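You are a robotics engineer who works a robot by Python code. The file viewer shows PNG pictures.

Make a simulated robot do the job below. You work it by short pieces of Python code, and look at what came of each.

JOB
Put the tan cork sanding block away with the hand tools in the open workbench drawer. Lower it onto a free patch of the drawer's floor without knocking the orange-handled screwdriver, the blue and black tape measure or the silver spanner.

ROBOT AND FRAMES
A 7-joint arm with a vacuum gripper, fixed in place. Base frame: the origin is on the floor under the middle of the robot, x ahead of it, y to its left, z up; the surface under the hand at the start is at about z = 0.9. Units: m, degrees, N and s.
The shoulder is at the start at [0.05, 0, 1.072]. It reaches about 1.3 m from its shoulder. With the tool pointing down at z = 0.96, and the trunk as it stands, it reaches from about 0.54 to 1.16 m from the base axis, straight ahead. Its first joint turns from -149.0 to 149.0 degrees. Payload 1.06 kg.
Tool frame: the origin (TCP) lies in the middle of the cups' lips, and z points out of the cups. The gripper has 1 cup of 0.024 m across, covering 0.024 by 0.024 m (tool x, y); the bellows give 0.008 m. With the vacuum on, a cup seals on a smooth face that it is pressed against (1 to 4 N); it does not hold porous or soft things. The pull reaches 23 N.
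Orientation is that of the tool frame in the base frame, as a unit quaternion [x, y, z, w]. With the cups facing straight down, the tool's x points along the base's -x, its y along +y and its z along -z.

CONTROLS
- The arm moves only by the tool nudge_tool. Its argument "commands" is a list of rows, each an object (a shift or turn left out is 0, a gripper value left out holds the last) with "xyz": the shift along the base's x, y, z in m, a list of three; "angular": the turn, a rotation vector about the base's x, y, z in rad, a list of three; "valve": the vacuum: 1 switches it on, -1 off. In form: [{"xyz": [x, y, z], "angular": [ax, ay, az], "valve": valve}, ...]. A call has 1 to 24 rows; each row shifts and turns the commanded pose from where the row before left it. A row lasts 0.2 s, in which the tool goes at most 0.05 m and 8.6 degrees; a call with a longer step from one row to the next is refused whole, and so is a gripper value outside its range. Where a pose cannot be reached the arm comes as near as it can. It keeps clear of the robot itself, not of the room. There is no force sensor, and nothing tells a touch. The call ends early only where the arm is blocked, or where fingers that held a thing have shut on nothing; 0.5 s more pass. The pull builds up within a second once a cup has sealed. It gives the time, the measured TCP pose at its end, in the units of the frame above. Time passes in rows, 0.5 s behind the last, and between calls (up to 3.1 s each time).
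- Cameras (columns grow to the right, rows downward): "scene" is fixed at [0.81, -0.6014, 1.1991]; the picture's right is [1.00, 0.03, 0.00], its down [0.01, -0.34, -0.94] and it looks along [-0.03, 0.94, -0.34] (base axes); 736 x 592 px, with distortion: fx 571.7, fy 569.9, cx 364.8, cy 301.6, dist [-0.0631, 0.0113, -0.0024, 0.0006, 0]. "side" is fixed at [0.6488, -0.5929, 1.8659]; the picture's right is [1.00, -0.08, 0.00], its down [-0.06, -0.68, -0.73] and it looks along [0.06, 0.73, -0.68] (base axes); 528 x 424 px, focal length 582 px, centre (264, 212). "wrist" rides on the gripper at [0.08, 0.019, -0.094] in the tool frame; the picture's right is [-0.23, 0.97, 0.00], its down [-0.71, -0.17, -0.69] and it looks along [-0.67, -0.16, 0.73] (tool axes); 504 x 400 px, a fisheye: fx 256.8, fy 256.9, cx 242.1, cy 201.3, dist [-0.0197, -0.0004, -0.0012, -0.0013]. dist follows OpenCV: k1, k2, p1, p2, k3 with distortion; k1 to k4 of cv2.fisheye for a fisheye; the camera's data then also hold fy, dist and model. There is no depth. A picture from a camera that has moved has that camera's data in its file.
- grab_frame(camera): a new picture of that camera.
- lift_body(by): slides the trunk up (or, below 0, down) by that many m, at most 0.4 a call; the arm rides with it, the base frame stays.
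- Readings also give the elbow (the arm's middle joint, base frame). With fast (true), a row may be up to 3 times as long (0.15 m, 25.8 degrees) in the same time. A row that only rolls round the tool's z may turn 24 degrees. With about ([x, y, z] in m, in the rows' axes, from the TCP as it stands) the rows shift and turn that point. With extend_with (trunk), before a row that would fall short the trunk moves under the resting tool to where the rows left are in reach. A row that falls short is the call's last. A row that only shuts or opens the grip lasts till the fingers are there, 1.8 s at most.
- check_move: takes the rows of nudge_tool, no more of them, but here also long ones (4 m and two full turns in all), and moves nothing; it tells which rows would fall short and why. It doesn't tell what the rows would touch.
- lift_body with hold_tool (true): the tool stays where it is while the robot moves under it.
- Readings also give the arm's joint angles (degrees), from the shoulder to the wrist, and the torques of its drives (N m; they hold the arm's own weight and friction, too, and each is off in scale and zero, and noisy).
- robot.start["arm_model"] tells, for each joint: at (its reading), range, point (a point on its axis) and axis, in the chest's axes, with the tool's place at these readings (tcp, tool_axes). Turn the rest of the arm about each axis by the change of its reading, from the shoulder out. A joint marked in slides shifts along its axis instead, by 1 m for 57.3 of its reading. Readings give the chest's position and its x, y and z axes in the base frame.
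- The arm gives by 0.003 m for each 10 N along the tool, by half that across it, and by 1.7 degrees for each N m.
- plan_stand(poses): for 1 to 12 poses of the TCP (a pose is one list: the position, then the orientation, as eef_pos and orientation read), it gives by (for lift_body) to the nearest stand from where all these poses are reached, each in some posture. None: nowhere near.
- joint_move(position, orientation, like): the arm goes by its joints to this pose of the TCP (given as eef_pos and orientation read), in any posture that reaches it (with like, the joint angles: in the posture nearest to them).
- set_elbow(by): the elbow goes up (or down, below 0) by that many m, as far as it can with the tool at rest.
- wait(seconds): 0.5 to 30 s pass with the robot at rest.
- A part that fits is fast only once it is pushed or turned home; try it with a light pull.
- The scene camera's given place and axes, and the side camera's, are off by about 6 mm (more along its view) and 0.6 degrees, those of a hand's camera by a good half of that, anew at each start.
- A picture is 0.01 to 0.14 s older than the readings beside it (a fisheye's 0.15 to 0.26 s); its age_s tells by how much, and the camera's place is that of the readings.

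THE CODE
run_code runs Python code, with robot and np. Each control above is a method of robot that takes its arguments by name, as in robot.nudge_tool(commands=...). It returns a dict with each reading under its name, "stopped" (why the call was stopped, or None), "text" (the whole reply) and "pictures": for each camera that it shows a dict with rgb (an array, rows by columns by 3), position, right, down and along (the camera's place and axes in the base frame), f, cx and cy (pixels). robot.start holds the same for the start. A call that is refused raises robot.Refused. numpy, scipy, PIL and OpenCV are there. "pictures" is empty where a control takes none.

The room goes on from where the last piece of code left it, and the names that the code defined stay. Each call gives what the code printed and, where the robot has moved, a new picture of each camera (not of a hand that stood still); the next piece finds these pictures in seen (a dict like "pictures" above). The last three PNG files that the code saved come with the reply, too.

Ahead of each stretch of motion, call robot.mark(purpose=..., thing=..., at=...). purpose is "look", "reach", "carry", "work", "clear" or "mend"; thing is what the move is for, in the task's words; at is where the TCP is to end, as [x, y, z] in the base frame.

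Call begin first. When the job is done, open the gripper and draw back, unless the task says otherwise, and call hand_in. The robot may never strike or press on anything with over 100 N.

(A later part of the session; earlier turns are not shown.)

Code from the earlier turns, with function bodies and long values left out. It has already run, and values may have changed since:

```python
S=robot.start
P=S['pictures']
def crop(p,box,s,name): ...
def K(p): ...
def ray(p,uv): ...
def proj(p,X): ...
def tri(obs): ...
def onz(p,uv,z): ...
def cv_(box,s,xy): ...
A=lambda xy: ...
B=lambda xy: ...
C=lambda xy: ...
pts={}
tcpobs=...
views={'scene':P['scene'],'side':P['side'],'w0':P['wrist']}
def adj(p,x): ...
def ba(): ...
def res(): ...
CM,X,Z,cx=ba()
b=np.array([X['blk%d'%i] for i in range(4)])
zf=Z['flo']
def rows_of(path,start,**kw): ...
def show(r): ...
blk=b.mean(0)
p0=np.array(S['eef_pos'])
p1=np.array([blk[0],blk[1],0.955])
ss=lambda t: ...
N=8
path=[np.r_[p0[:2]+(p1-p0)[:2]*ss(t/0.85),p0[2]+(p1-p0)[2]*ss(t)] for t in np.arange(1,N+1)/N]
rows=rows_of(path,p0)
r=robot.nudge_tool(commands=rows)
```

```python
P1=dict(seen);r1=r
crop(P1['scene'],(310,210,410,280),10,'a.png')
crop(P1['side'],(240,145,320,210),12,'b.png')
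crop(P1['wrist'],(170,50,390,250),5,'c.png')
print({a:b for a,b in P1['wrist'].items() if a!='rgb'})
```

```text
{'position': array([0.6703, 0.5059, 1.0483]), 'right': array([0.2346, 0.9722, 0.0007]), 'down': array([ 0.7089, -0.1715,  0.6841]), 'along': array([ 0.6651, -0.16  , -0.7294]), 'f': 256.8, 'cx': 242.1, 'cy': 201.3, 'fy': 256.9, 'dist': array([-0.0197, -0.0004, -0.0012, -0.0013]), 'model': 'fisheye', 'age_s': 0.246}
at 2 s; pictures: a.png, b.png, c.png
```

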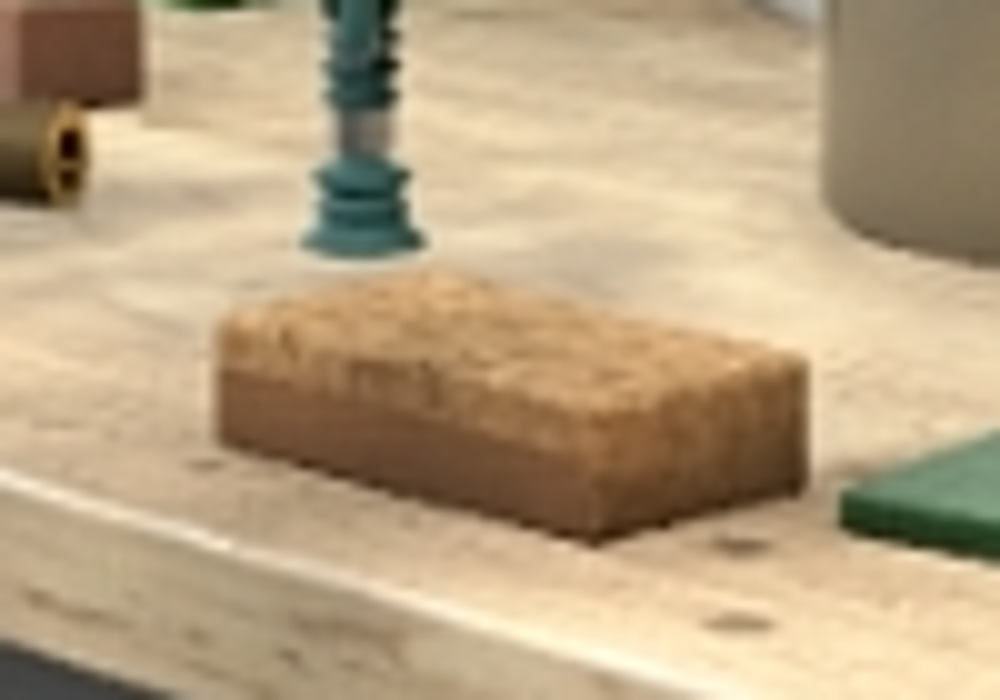

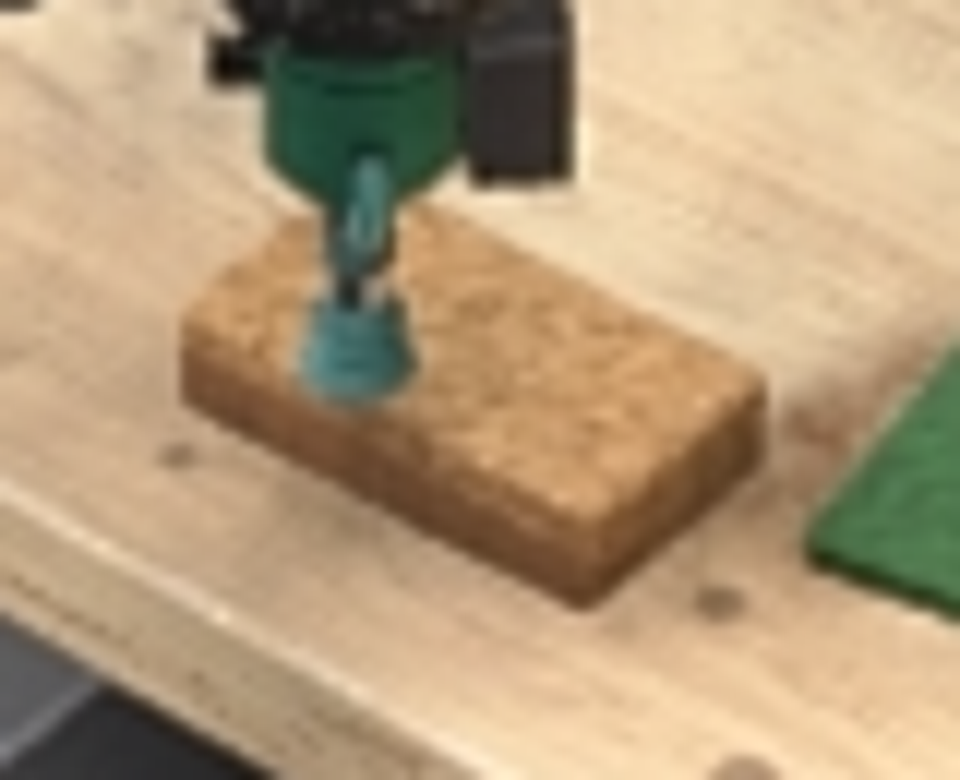

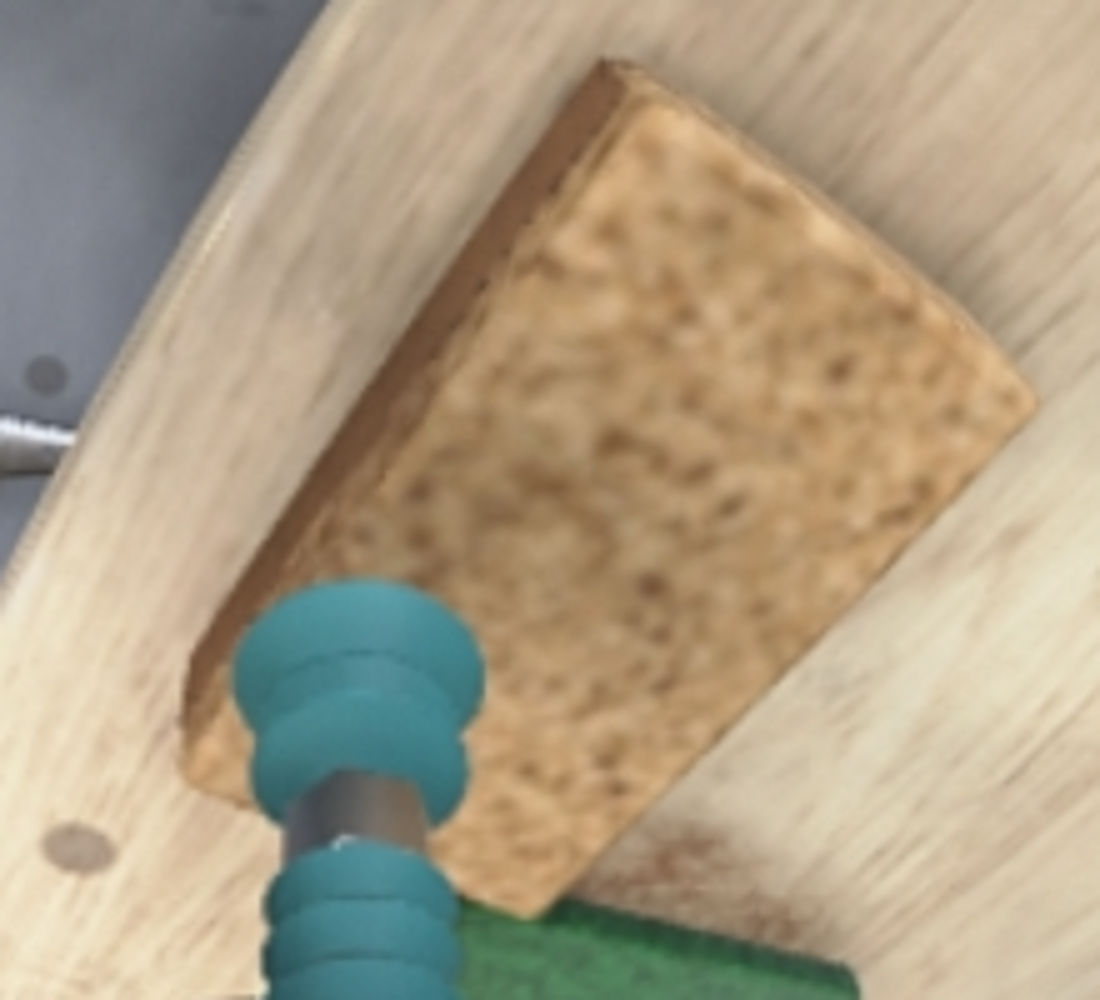

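```python
G={k:robot.grab_frame(camera=k) for k in ['scene','side','wrist']}
print(G['wrist']['text'])
P2={k:G[k]['pictures'][k] for k in G}
print({a:b for a,b in P2['wrist'].items() if a!='rgb'})
crop(P2['scene'],(310,210,410,280),10,'a.png')
crop(P2['side'],(240,145,320,210),12,'b.png')
crop(P2['wrist'],(170,50,390,250),5,'c.png')
W=adj(P1['wrist'],cx[12:18])
for a,b_,c in zip([(217,320),(432,270),(808,358),(595,418)],[(180,322),None,(768,380),(590,525)],[(645,92),(1037,405),(530,921),(188,782)]):
    o=[(CM['scene'],cv_((310,210),10,a)),(W,cv_((170,50),5,c))]
    if b_: o.append((CM['side'],cv_((240,145),12,b_)))
    print(tri(o))
print(proj(CM['scene'],r1['eef_pos']),cv_((310,210),10,(365,243)),proj(CM['side'],r1['eef_pos']),cv_((240,145),12,(358,367)))
```

```text
taken
{'position': array([0.6703, 0.5059, 1.0483]), 'right': array([0.2346, 0.9722, 0.0007]), 'down': array([ 0.7089, -0.1715,  0.6841]), 'along': array([ 0.6651, -0.16  , -0.7294]), 'f': 256.8, 'cx': 242.1, 'cy': 201.3, 'fy': 256.9, 'dist': array([-0.0197, -0.0004, -0.0012, -0.0013]), 'model': 'fisheye', 'age_s': 0.246}
(array([0.7124, 0.5283, 0.9283]), [0.0047, 0.0087, 0.0044])
(array([0.7541, 0.5723, 0.9258]), [0.0057, 0.0057])
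(array([0.8334, 0.4983, 0.9274]), [0.0029, 0.0079, 0.0053])
(array([0.7914, 0.4562, 0.9272]), [0.0031, 0.0078, 0.0056])
[346.278  232.4369] (346.0, 233.8) [269.5647 173.4875] (269.3333333333333, 175.08333333333334)
at 2 s; pictures: a.png, b.png, c.png
```

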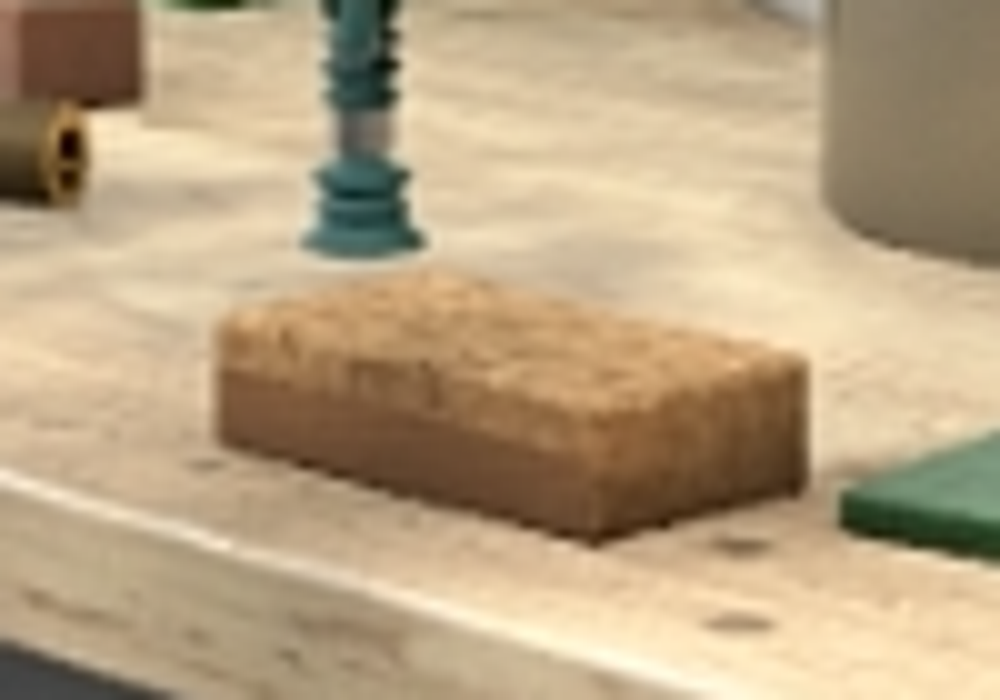

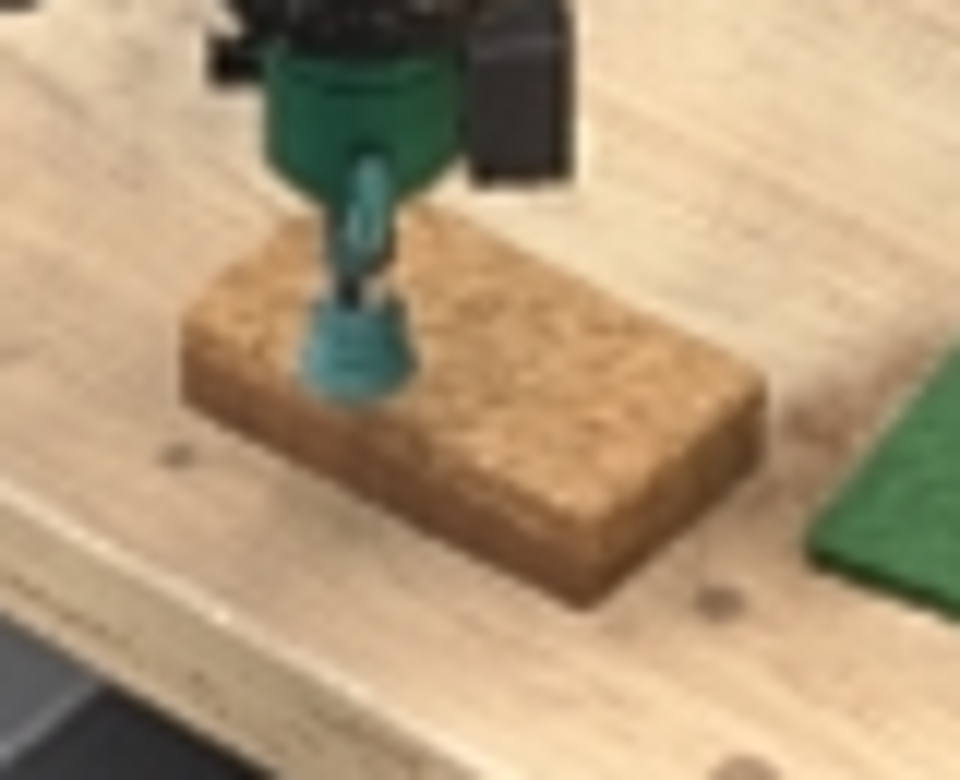

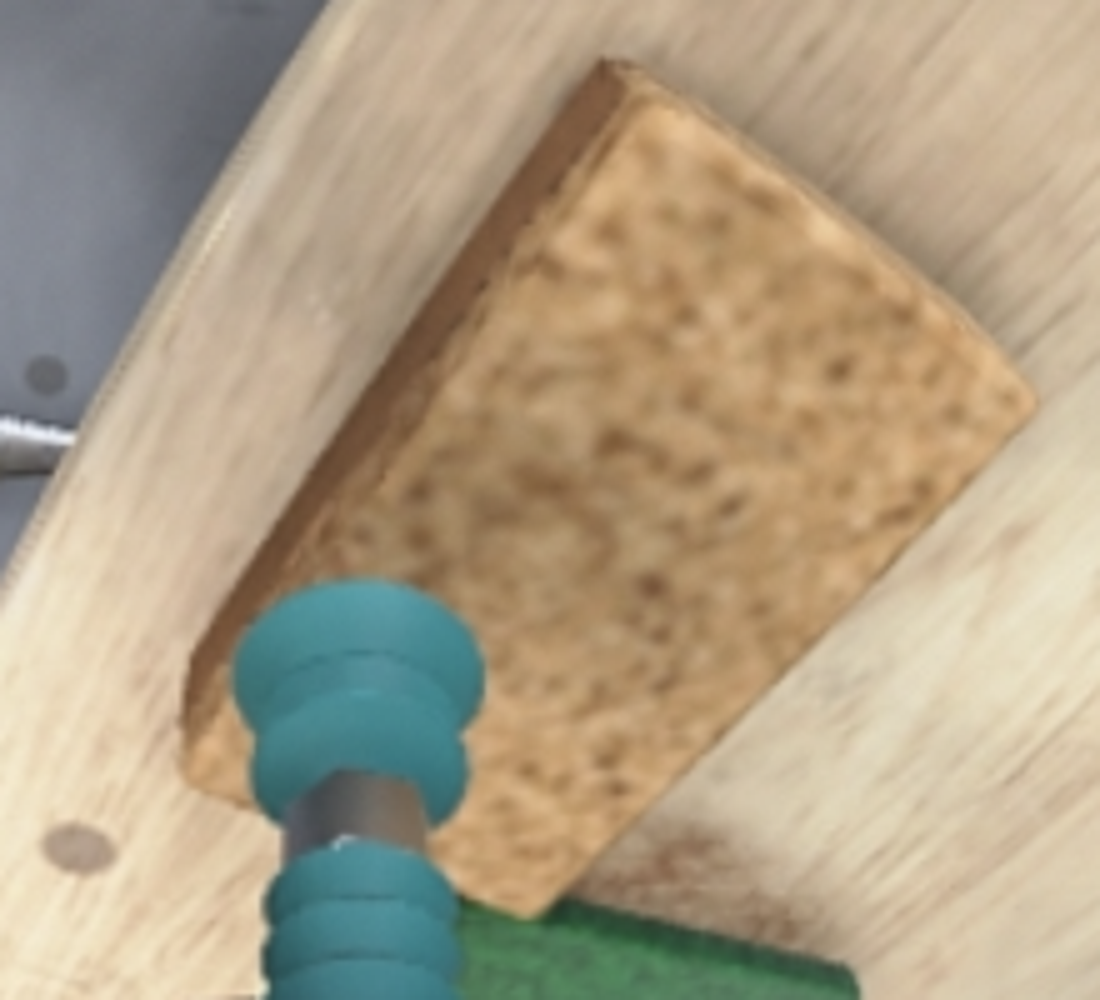

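```python
for n in ['sp1','sp2','sp3','f0','f1','f2','f3','f4','f5','rim0','rim1','rim2']: print(n,proj(W,X[n]))
print(cv_((170,50),5,(79,847)),cv_((170,50),5,(45,375)))
crop(P1['wrist'],(0,40,240,320),5,'c.png')
for a,b_,c in zip([(217,320),(432,270),(808,358),(595,418)],[(180,322),None,(768,380),(590,525)],[(645,92),(1037,405),(530,921),(188,782)]):
    print(onz(CM['scene'],cv_((310,210),10,a),Z['top']),onz(W,cv_((170,50),5,c),Z['top']),onz(CM['side'],cv_((240,145),12,b_),Z['top']) if b_ else None)
```

```text
sp1 [183.1738 222.8692]
sp2 [138.3845 295.2638]
sp3 [165.2601 313.3545]
f0 [149.3924 185.9919]
f1 [160.2961 204.5485]
f2 [136.7393 265.9256]
f3 [ 92.1009 257.1022]
f4 [94.5461 92.925 ]
f5 [176.8954 126.1162]
rim0 [4.5114 2.0369]
rim1 [ 27.1281 276.1156]
rim2 [ 22.4653 273.8213]
(185.3, 218.9) (178.5, 124.5)
[0.7163 0.5376 0.9265] [0.7041 0.5261 0.9265] [0.7161 0.5349 0.9265]
[0.7581 0.5844 0.9265] [0.747  0.5692 0.9265] None
[0.836  0.5092 0.9265] [0.823  0.4955 0.9265] [0.8367 0.5066 0.9265]
[0.7945 0.4599 0.9265] [0.7824 0.4545 0.9265] [0.7949 0.4642 0.9265]
at 2 s; pictures: c.png
```

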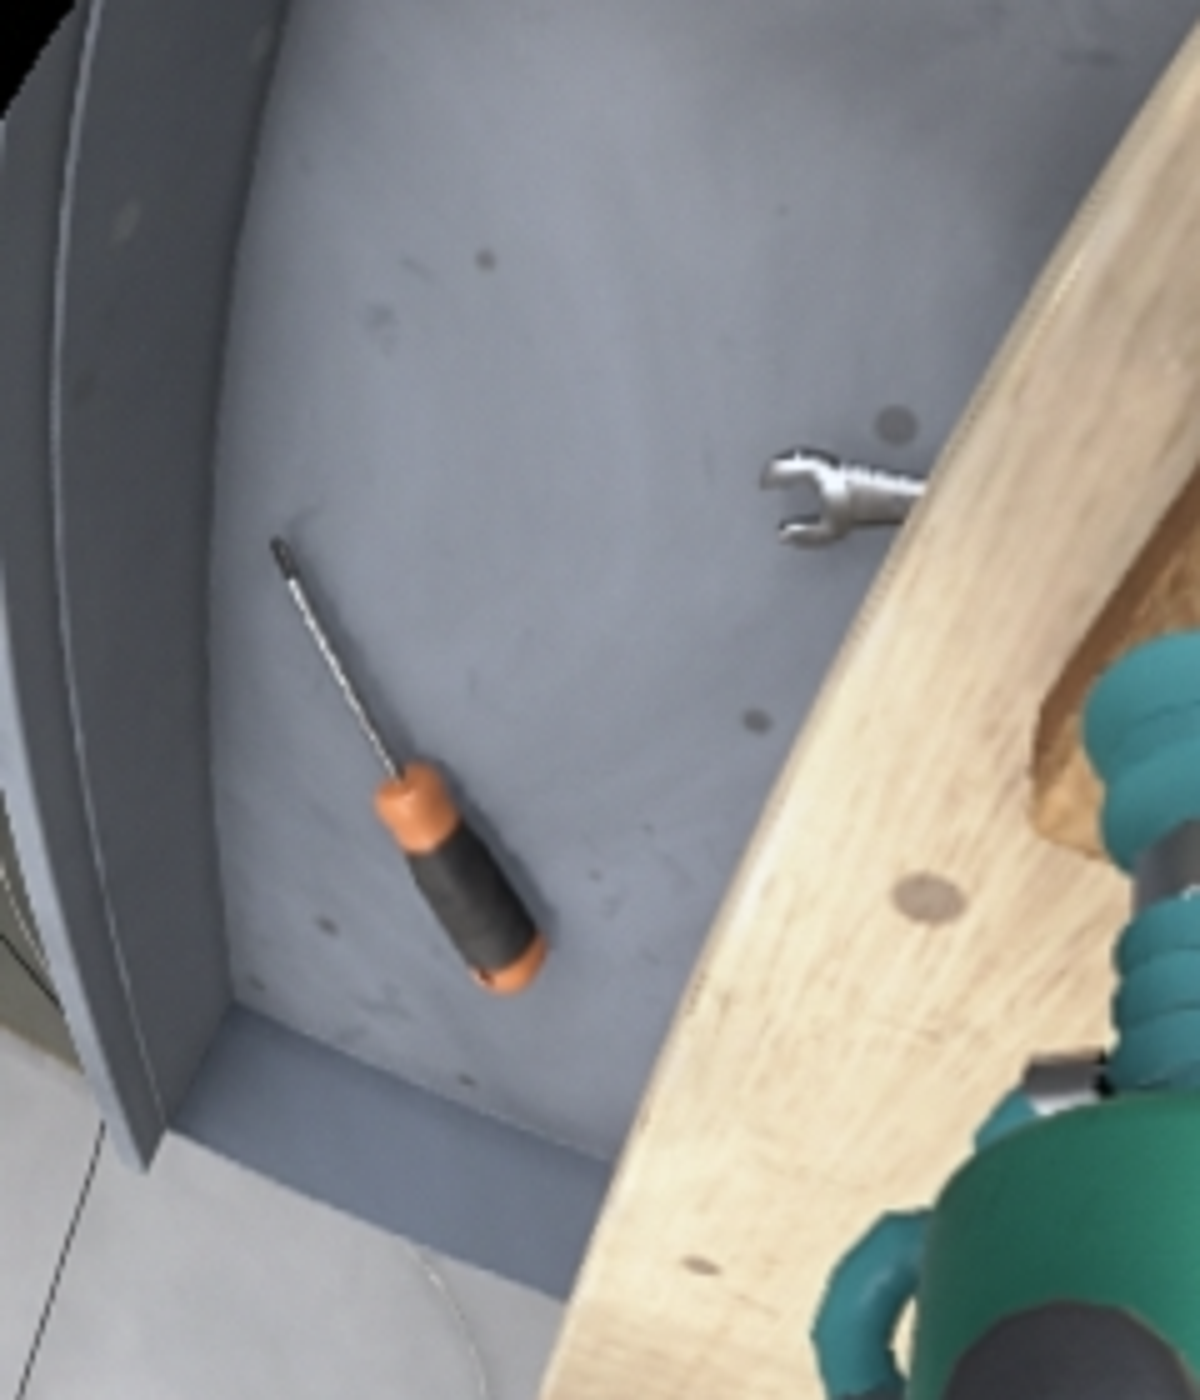

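```python
r=robot.wait(seconds=0.5);show(r)
P3={k:robot.grab_frame(camera=k)['pictures'][k] for k in ['scene','side','wrist']}
print({a:b for a,b in P3['wrist'].items() if a!='rgb'})
crop(P3['scene'],(320,210,420,280),10,'a.png')
crop(P3['side'],(245,140,325,205),12,'b.png')
crop(P3['wrist'],(170,60,420,290),5,'c.png')
```

```text
t: 2.6
eef_pos: [0.7496, 0.4881, 0.9566]
orientation: [0.0, 1.0, 0.0, 0.0]
joint angles: [-34.8, 95.1, 12.4, 9.2, 0.0, -95.1, 34.8]
joint torques: [-0.24, 25.73, 3.3, 2.08, -0.05, 0.13, -0.14]
elbow: [0.6668, 0.4294, 1.138]
trunk travel left (down, up): [-0.567, 0.143]
chest position: [-0.0005, -0.0002, 1.0726]
chest axes: [[1.0, 0.0, 0.0], [0.0, 1.0, -0.0001], [0.0, 0.0001, 1.0]] None
{'position': array([0.67  , 0.5063, 1.0482]), 'right': array([0.2346, 0.9721, 0.0005]), 'down': array([ 0.709 , -0.1715,  0.684 ]), 'along': array([ 0.665 , -0.1601, -0.7295]), 'f': 256.8, 'cx': 242.1, 'cy': 201.3, 'fy': 256.9, 'dist': array([-0.0197, -0.0004, -0.0012, -0.0013]), 'model': 'fisheye', 'age_s': 0.224}
at 3 s; pictures: scene, wrist, side, a.png, b.png, c.png
```

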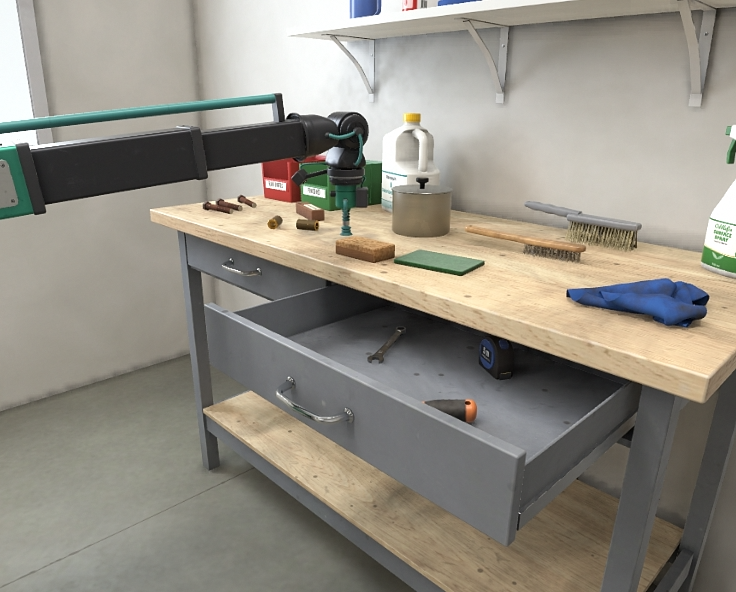

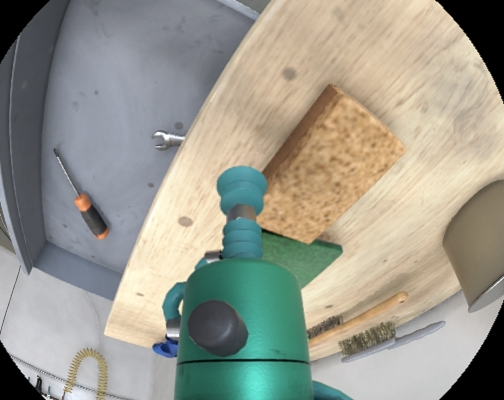

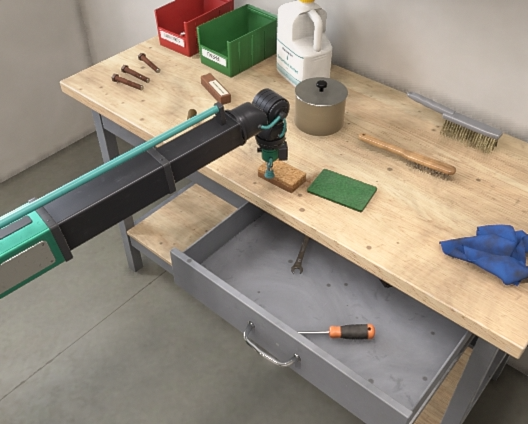

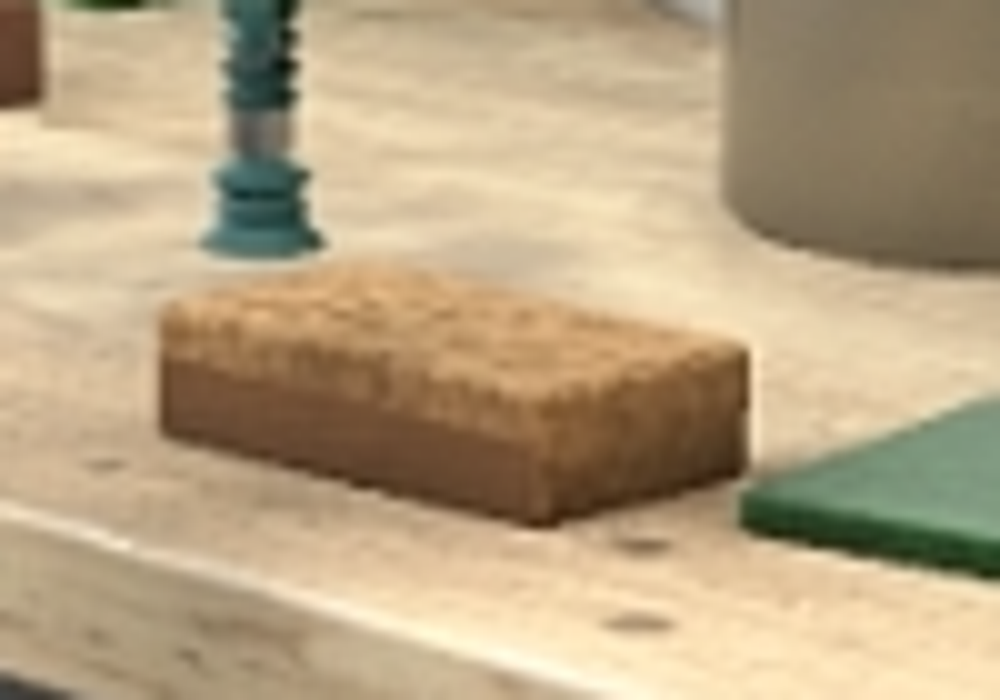

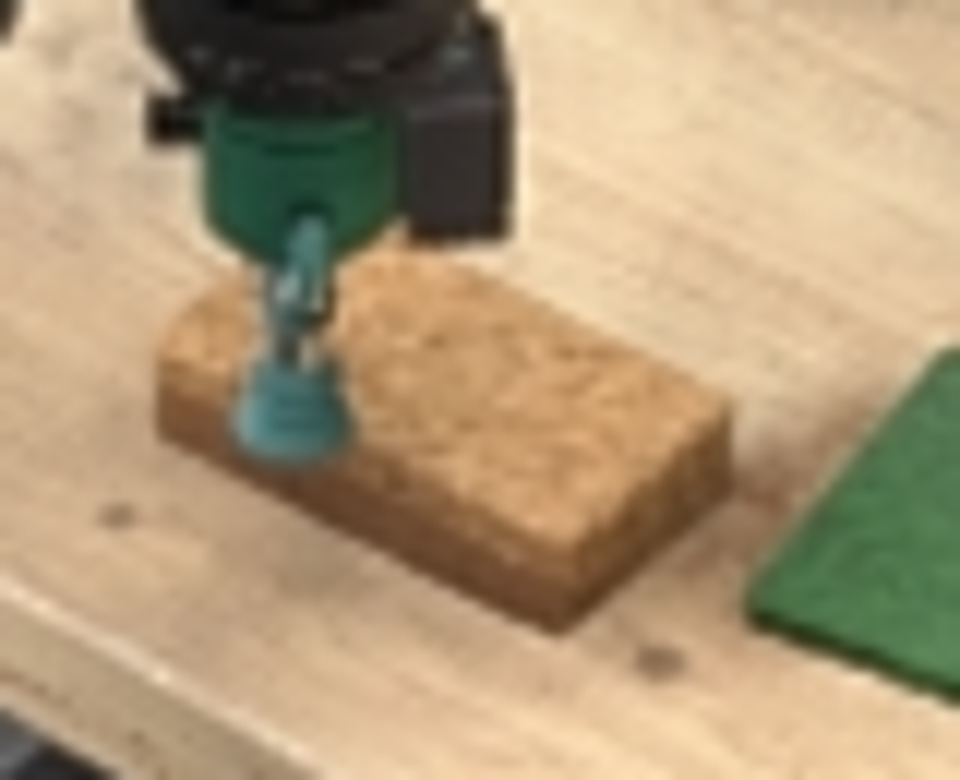

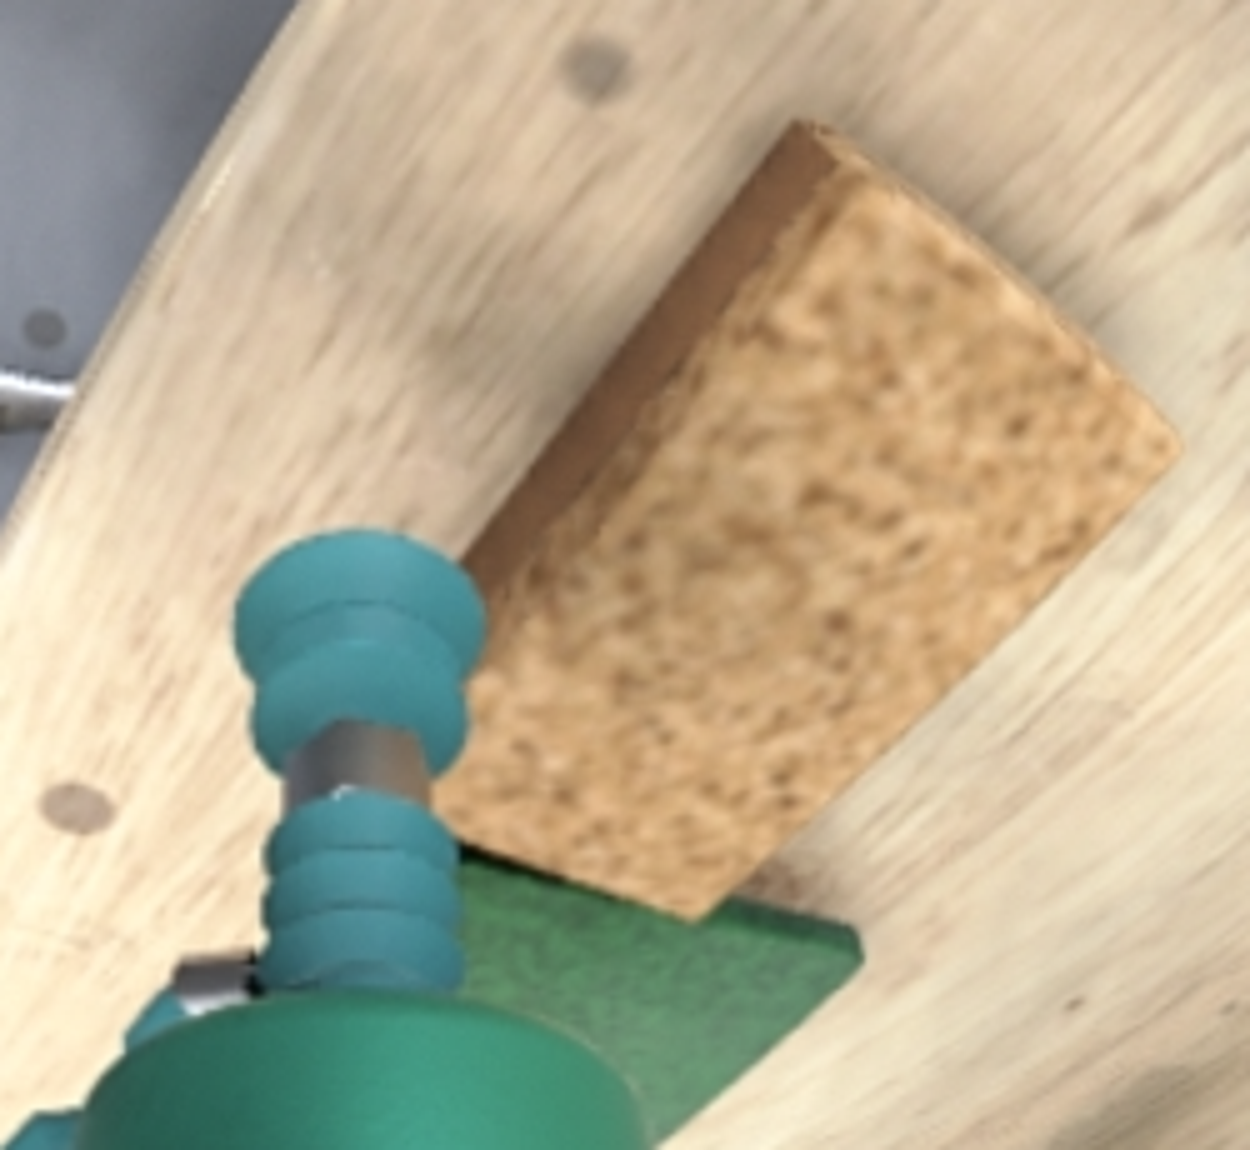

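```python
r3=r
views['w1']=P3['wrist']
D=lambda xy:cv_((0,40),5,xy);E=lambda xy:cv_((170,60),5,xy)
F=lambda xy:cv_((320,210),10,xy);H=lambda xy:cv_((245,140),12,xy)
pts['sp1'][1]['w1']=E((77,808));pts['f5'][1]['w1']=E((44,328))
pts['sp4']=('tab',{'scene':F((104,463)),'side':H((117,515)),'w1':E((596,70))})
pts['n0']=('top',{'scene':F((160,310)),'side':H((155,357)),'w1':E((868,180))})
pts['n1']=('top',{'scene':F((365,258)),'w1':E((1186,448))})
pts['n2']=('top',{'scene':F((750,345)),'side':H((733,403)),'w1':E((697,922))})
pts['n3']=('top',{'scene':F((545,405)),'side':H((565,550))})
pts['nb0']=('tab',{'scene':F((162,433)),'side':H((158,437)),'w1':E((797,120))})
CM,X,Z,cx=ba();res()
nb=np.array([X['n%d'%i] for i in range(4)]);print(nb,nb.mean(0),(nb[0]+nb[2])/2,[np.linalg.norm(nb[i]-nb[(i+1)%4]) for i in range(4)])
print('cup',tri([(CM['scene'],F((264,243))),(CM['side'],H((294,430))),(CM['w1'],E((360,628)))]))
print('cup from camera pose',P3['wrist']['position']+np.array([.08,-.019,-.094]),P['wrist']['position']+np.array([.08,-.019,-.094]))
```

```text
cost 15.752103759146397 94 [-0.3962  0.1441  0.2693  1.0415  1.6657  0.2154  0.6147  0.2122 -0.3056
 -1.0626 -0.4787 -0.3595 -0.09    0.9335 -0.5443 -0.0544  0.6143  0.7727]
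{'flo': (np.float64(0.745), np.float64(0.0018)), 'rim': (np.float64(0.8574), np.float64(0.0017)), 'tab': (np.float64(0.8988), np.float64(0.0013)), 'top': (np.float64(0.9256), np.float64(0.0012))}
blk0 {'scene': [-0.2, 0.2], 'side': [0.1, -0.2], 'w0': [-0.0, 0.1]}
blk1 {'scene': [0.4, 0.3], 'side': [0.1, 0.1], 'w0': [-0.0, -0.3]}
blk2 {'scene': [-0.1, 0.2], 'side': [0.0, 0.2], 'w0': [0.1, 0.0]}
blk3 {'scene': [0.6, -0.1], 'side': [-0.4, -0.1], 'w0': [-0.2, -0.2]}
bb0 {'scene': [0.0, 0.0], 'side': [-0.0, -0.0]}
bb1 {'scene': [0.2, -0.1], 'side': [-0.2, 0.1]}
bb2 {'scene': [0.1, 0.1], 'side': [-0.2, -0.0]}
sp0 {'scene': [0.1, -0.2], 'side': [0.2, 0.2], 'w0': [-0.0, -0.2]}
sp1 {'scene': [-0.3, -0.1], 'side': [-0.1, 0.1], 'w0': [0.7, -0.4], 'w1': [-0.3, 0.5]}
sp2 {'scene': [0.0, 0.1], 'side': [-0.2, 0.2], 'w0': [0.2, 0.1]}
sp3 {'scene': [0.0, -0.2], 'side': [-0.0, 0.2], 'w0': [0.1, 0.0]}
f0 {'scene': [-0.1, 0.0], 'side': [0.1, -0.0]}
f1 {'scene': [-0.0, -0.0], 'side': [0.1, 0.0]}
f2 {'scene': [0.1, -0.0], 'side': [-0.2, 0.0]}
f3 {'side': [-0.0, -0.0], 'w0': [-0.0, 0.1]}
f4 {'side': [0.1, 0.4], 'w0': [0.3, -0.2]}
f5 {'scene': [-0.0, -0.2], 'side': [-0.2, -0.0], 'w1': [-0.0, 0.1]}
rim0 {'scene': [0.0, 0.3], 'side': [0.0, -0.1], 'w0': [0.0, -0.1]}
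rim1 {'scene': [-0.2, 0.0], 'side': [0.3, -0.3], 'w0': [-0.6, 0.5]}
rim2 {'scene': [-0.0, 0.1], 'side': [0.2, -0.1], 'w0': [0.0, -0.2]}
rim3 {'scene': [-0.0, -0.1], 'side': [0.0, 0.1]}
pad0 {'scene': [-0.2, -0.2], 'side': [-0.1, 0.6], 'w0': [0.3, 0.4]}
cloth {'scene': [-0.1, 0.0], 'side': [0.1, -0.0]}
sp4 {'scene': [0.0, 0.1], 'side': [-0.0, 0.0], 'w1': [0.0, -0.0]}
n0 {'scene': [-0.5, 0.1], 'side': [-0.4, -1.1], 'w1': [-0.1, 0.2]}
n1 {'scene': [0.1, 0.2], 'w1': [0.0, -0.0]}
n2 {'scene': [0.0, -0.0], 'side': [0.4, -0.5], 'w1': [-0.1, -0.2]}
n3 {'scene': [-0.1, -0.4], 'side': [0.2, 0.2]}
nb0 {'scene': [0.1, 0.1], 'side': [-0.1, 0.1], 'w1': [0.0, -0.0]}
scene [ 0.1708 -0.3691]
side [0.1888 0.0753]
w0 [-0.3143 -0.4569]
[[0.723  0.5492 0.9251]
 [0.7647 0.5952 0.9257]
 [0.8445 0.5213 0.9257]
 [0.8034 0.4754 0.9254]] [0.7839 0.5353 0.9255] [0.7838 0.5352 0.9254] [np.float64(0.06205945425736261), np.float64(0.1087656535775732), np.float64(0.06158063581034116), np.float64(0.10908259512227461)]
cup (array([0.7486, 0.4869, 0.953 ]), [0.0006, 0.0009, 0.0004])
cup from camera pose [0.75   0.4873 0.9542] [0.752  0.5632 1.1708]
at 3 s; pictures: none, as the robot has not moved
```

```python
d=np.array([0.0353,0.0484])
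path=[np.r_[d*f,z] for f,z in [(0.2,-0.001),(0.6,-0.004),(0.9,-0.010),(1,-0.018),(1,-0.025),(1,-0.029),(1,-0.0315)]]
rows=rows_of(path,[0,0,0]);rows[4]['valve']=1
rows+= [dict(xyz=[0,0,0])]*2
robot.mark(purpose='reach',thing='tan cork sanding block',at=[0.7849,0.536,0.923])
r=robot.nudge_tool(commands=rows);show(r)
Q={k:robot.grab_frame(camera=k)['pictures'][k] for k in ['scene','side','wrist']}
crop(Q['scene'],(320,200,420,280),10,'a.png')
crop(Q['wrist'],(130,60,380,290),4,'c.png')
```

```text
t: 4.5
eef_pos: [0.7851, 0.5358, 0.9294]
orientation: [0.0, 1.0, 0.0, 0.001]
joint angles: [-36.1, 93.0, 14.0, 10.8, -0.1, -93.1, 36.1]
joint torques: [-0.61, -2.34, -0.52, -1.39, 0.03, 0.03, -0.06]
elbow: [0.7062, 0.4792, 1.1151]
joints allow a turn about the tool's z of: [130.0, -200.0]
trunk travel left (down, up): [-0.567, 0.143]
chest position: [-0.0009, -0.0001, 1.0711]
chest axes: [[1.0, 0.0, 0.0007], [0.0, 1.0, 0.0004], [-0.0007, -0.0004, 1.0]] None
at 5 s; pictures: scene, wrist, side, a.png, c.png
```

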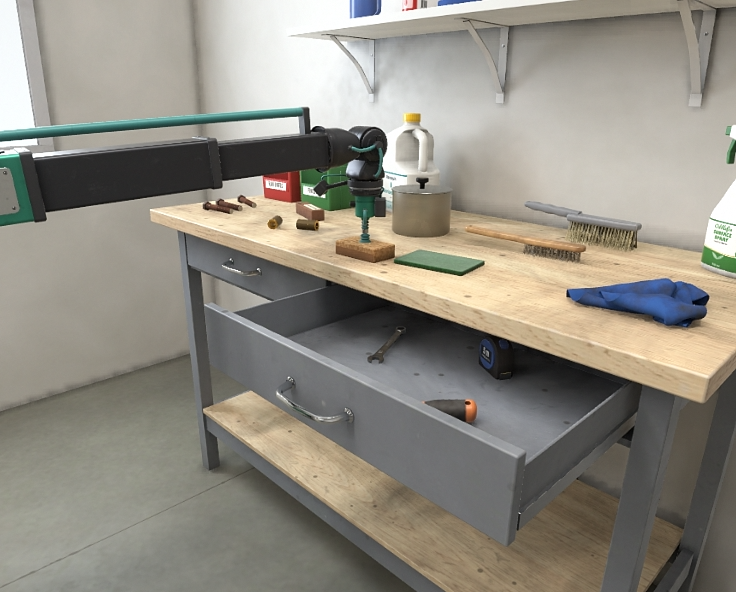

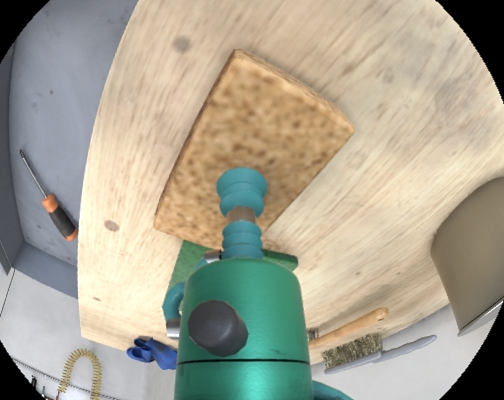

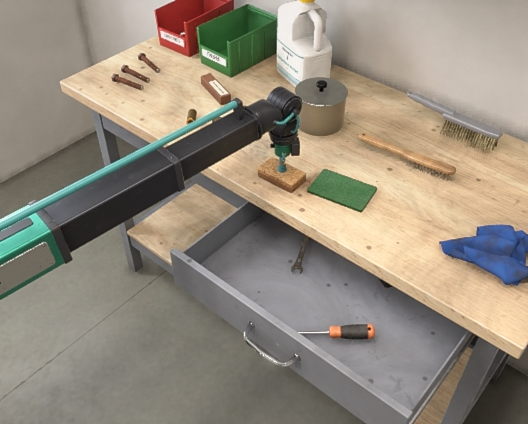

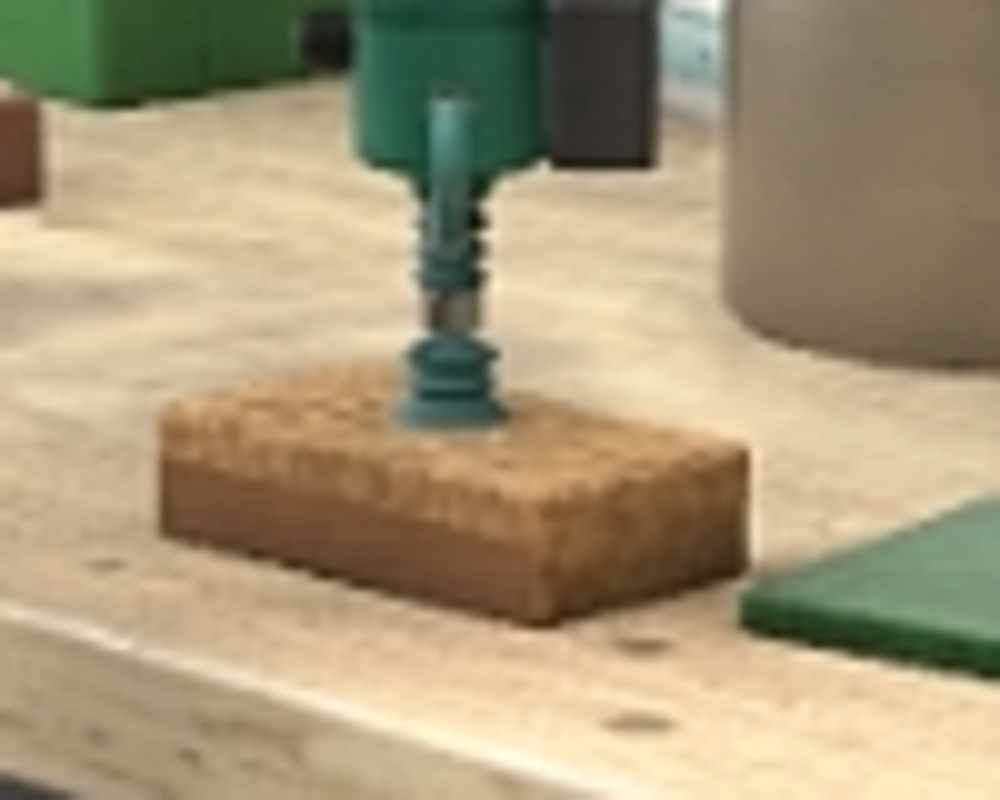

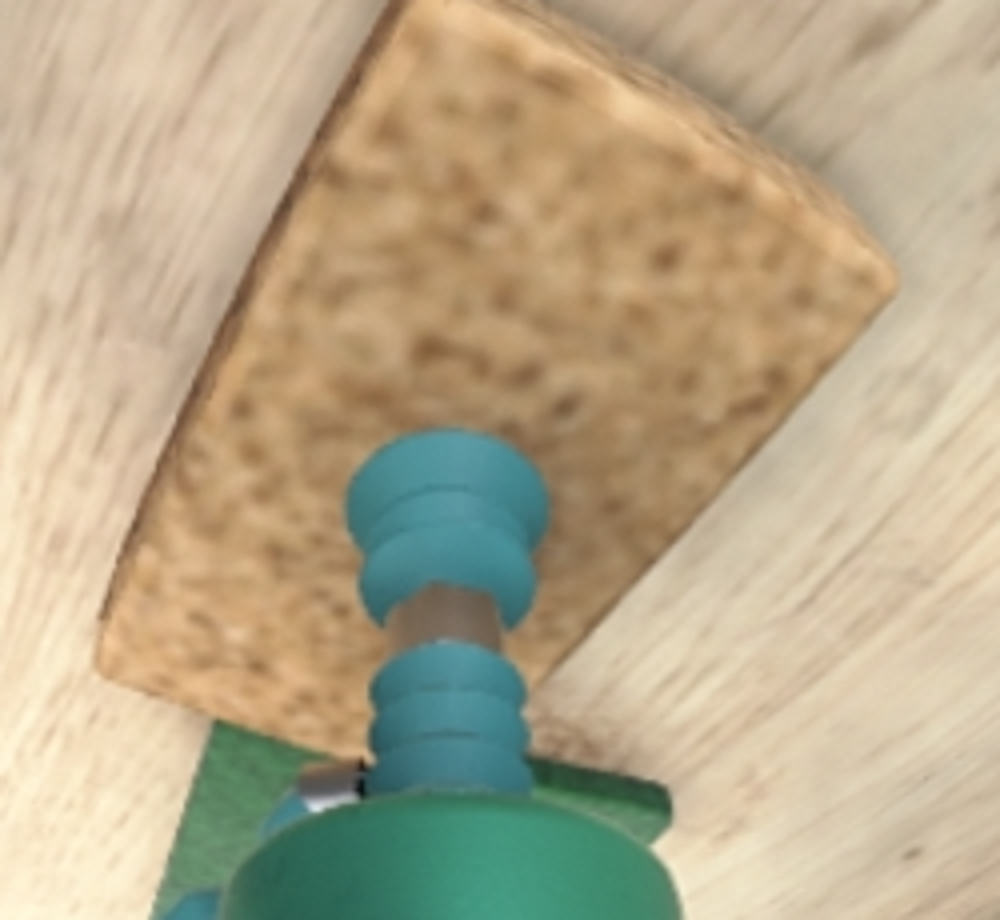

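```python
rg=r
U=np.array([0.709,-0.705]);V=np.array([0.705,0.709])
tgt=0.245*U+0.732*V;print(tgt)
robot.mark(purpose='carry',thing='tan cork sanding block',at=[float(tgt[0]),float(tgt[1]),0.776])
path=[[0,0,0.005],[0,0,0.014],[-0.001,-0.002,0.026],[-0.003,-0.007,0.036]]
r=robot.nudge_tool(commands=rows_of(path,[0,0,0]));show(r)
Q2={k:robot.grab_frame(camera=k)['pictures'][k] for k in ['scene','side','wrist']}
crop(Q2['scene'],(320,200,420,280),10,'a.png')
```

```text
[0.6898 0.3463]
t: 5.7
eef_pos: [0.7837, 0.5276, 0.9594]
orientation: [0.0, 1.0, -0.001, 0.0]
joint angles: [-35.8, 95.0, 13.8, 10.7, 0.0, -95.1, 35.8]
joint torques: [-0.35, 7.3, 0.56, -0.09, -0.07, -0.05, -0.07]
elbow: [0.703, 0.4683, 1.1451]
joints allow a turn about the tool's z of: [130.0, -200.0]
trunk travel left (down, up): [-0.567, 0.143]
chest position: [0.0002, 0.001, 1.071]
chest axes: [[1.0, 0.0, 0.0], [0.0, 1.0, -0.0001], [0.0, 0.0001, 1.0]] None
at 6 s; pictures: scene, wrist, side, a.png
```

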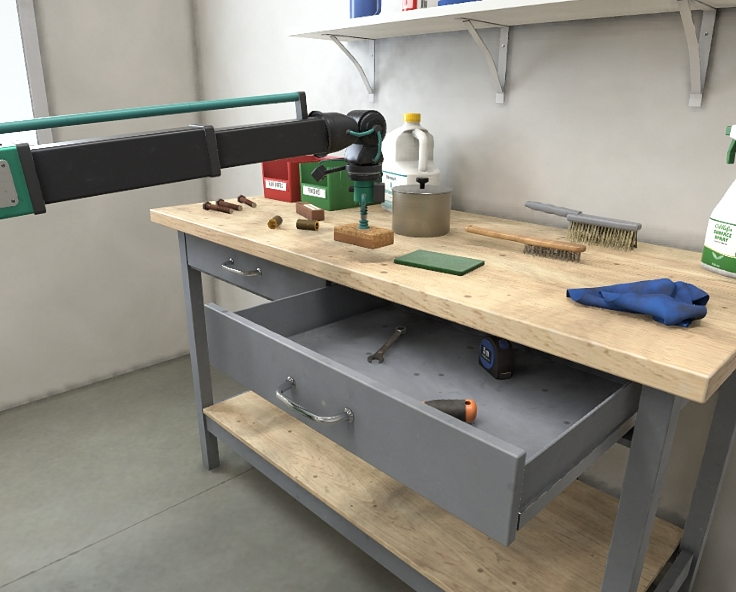

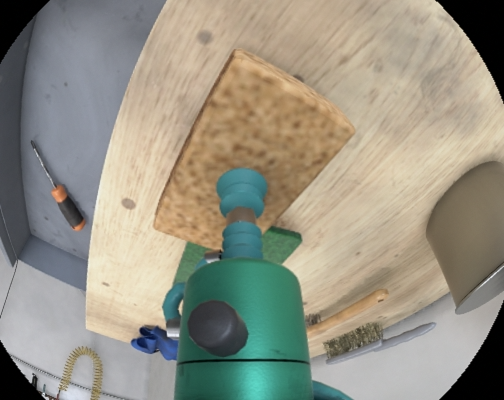

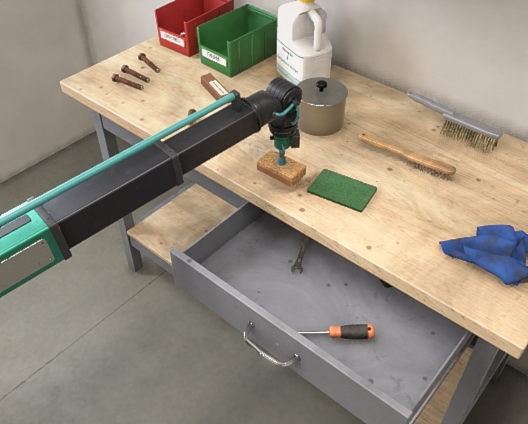

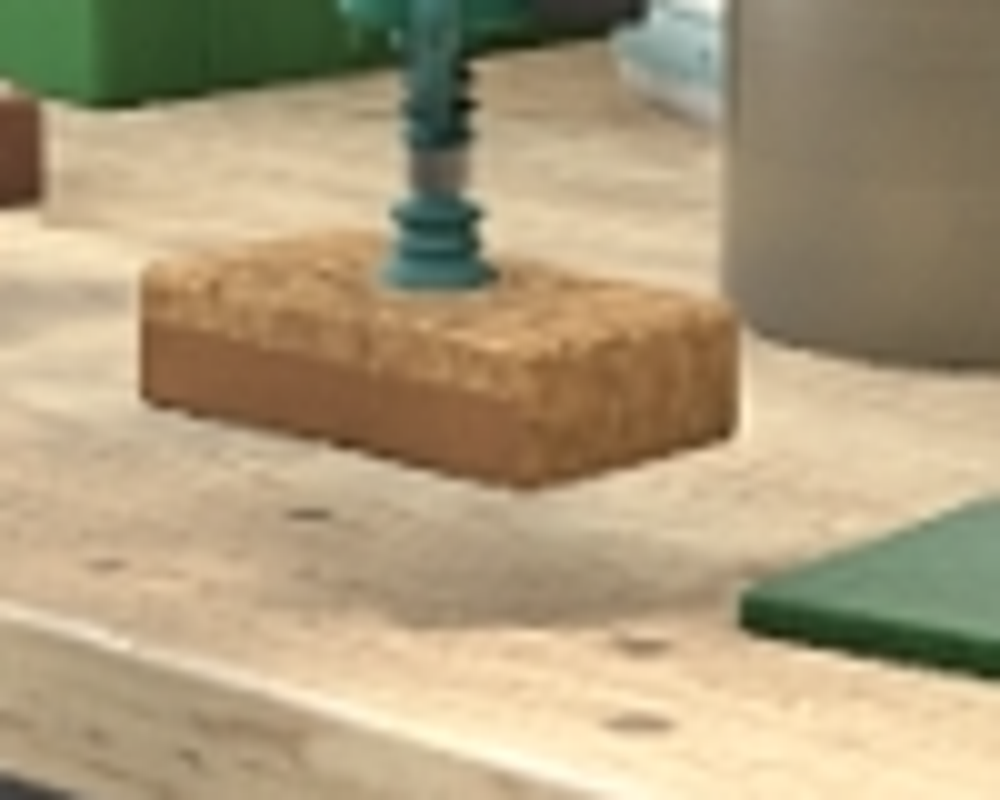

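```python
p0=np.array(r['eef_pos'])
prof=[(0.07,0.963),(0.21,0.966),(0.39,0.967),(0.57,0.965),(0.74,0.959),(0.87,0.945),(0.96,0.922),(1,0.892),(1,0.860),(1,0.830),(1,0.807),(1,0.794),(1,0.789)]
path=[np.r_[p0[:2]+(tgt-p0[:2])*f,z] for f,z in prof]
for q in path: print(round(q[:2]@U,3),round(q[:2]@V,3),q[2])
rows=rows_of(path,p0);print([round(float(np.linalg.norm(x['xyz'])),3) for x in rows])
c=robot.check_move(commands=rows)['text'];print(c)
if 'every row is in reach' in c:
    robot.mark(purpose='carry',thing='tan cork sanding block',at=[float(tgt[0]),float(tgt[1]),0.776])
    r=robot.nudge_tool(commands=rows);show(r)
    Q3={k:robot.grab_frame(camera=k)['pictures'][k] for k in ['scene','side','wrist']}
    crop(Q3['side'],(180,190,340,330),6,'b.png')
    crop(Q3['wrist'],(0,0,504,400),3,'c.png')
```

```text
0.188 0.913 0.963
0.197 0.886 0.966
0.208 0.851 0.967
0.219 0.816 0.965
0.229 0.782 0.959
0.237 0.757 0.945
0.242 0.74 0.922
0.245 0.732 0.892
0.245 0.732 0.86
0.245 0.732 0.83
0.245 0.732 0.807
0.245 0.732 0.794
0.245 0.732 0.789
[0.015, 0.029, 0.037, 0.037, 0.035, 0.03, 0.029, 0.031, 0.032, 0.03, 0.023, 0.013, 0.005]
every row is in reach
t: 8.8
eef_pos: [0.688, 0.3467, 0.7904]
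orientation: [0.0, 1.0, -0.001, 0.0]
joint angles: [-28.6, 83.0, 8.7, 5.8, -0.1, -83.1, 28.6]
joint torques: [0.52, 5.74, -1.79, -0.15, 0.0, 0.11, -0.12]
elbow: [0.5992, 0.2991, 0.9965]
joints allow a turn about the tool's z of: [140.0, -200.0]
trunk travel left (down, up): [-0.567, 0.143]
chest position: [0.0002, 0.001, 1.071]
chest axes: [[1.0, 0.0, 0.0], [0.0, 1.0, -0.0001], [0.0, 0.0001, 1.0]] None
at 9 s; pictures: scene, wrist, side, b.png, c.png
```

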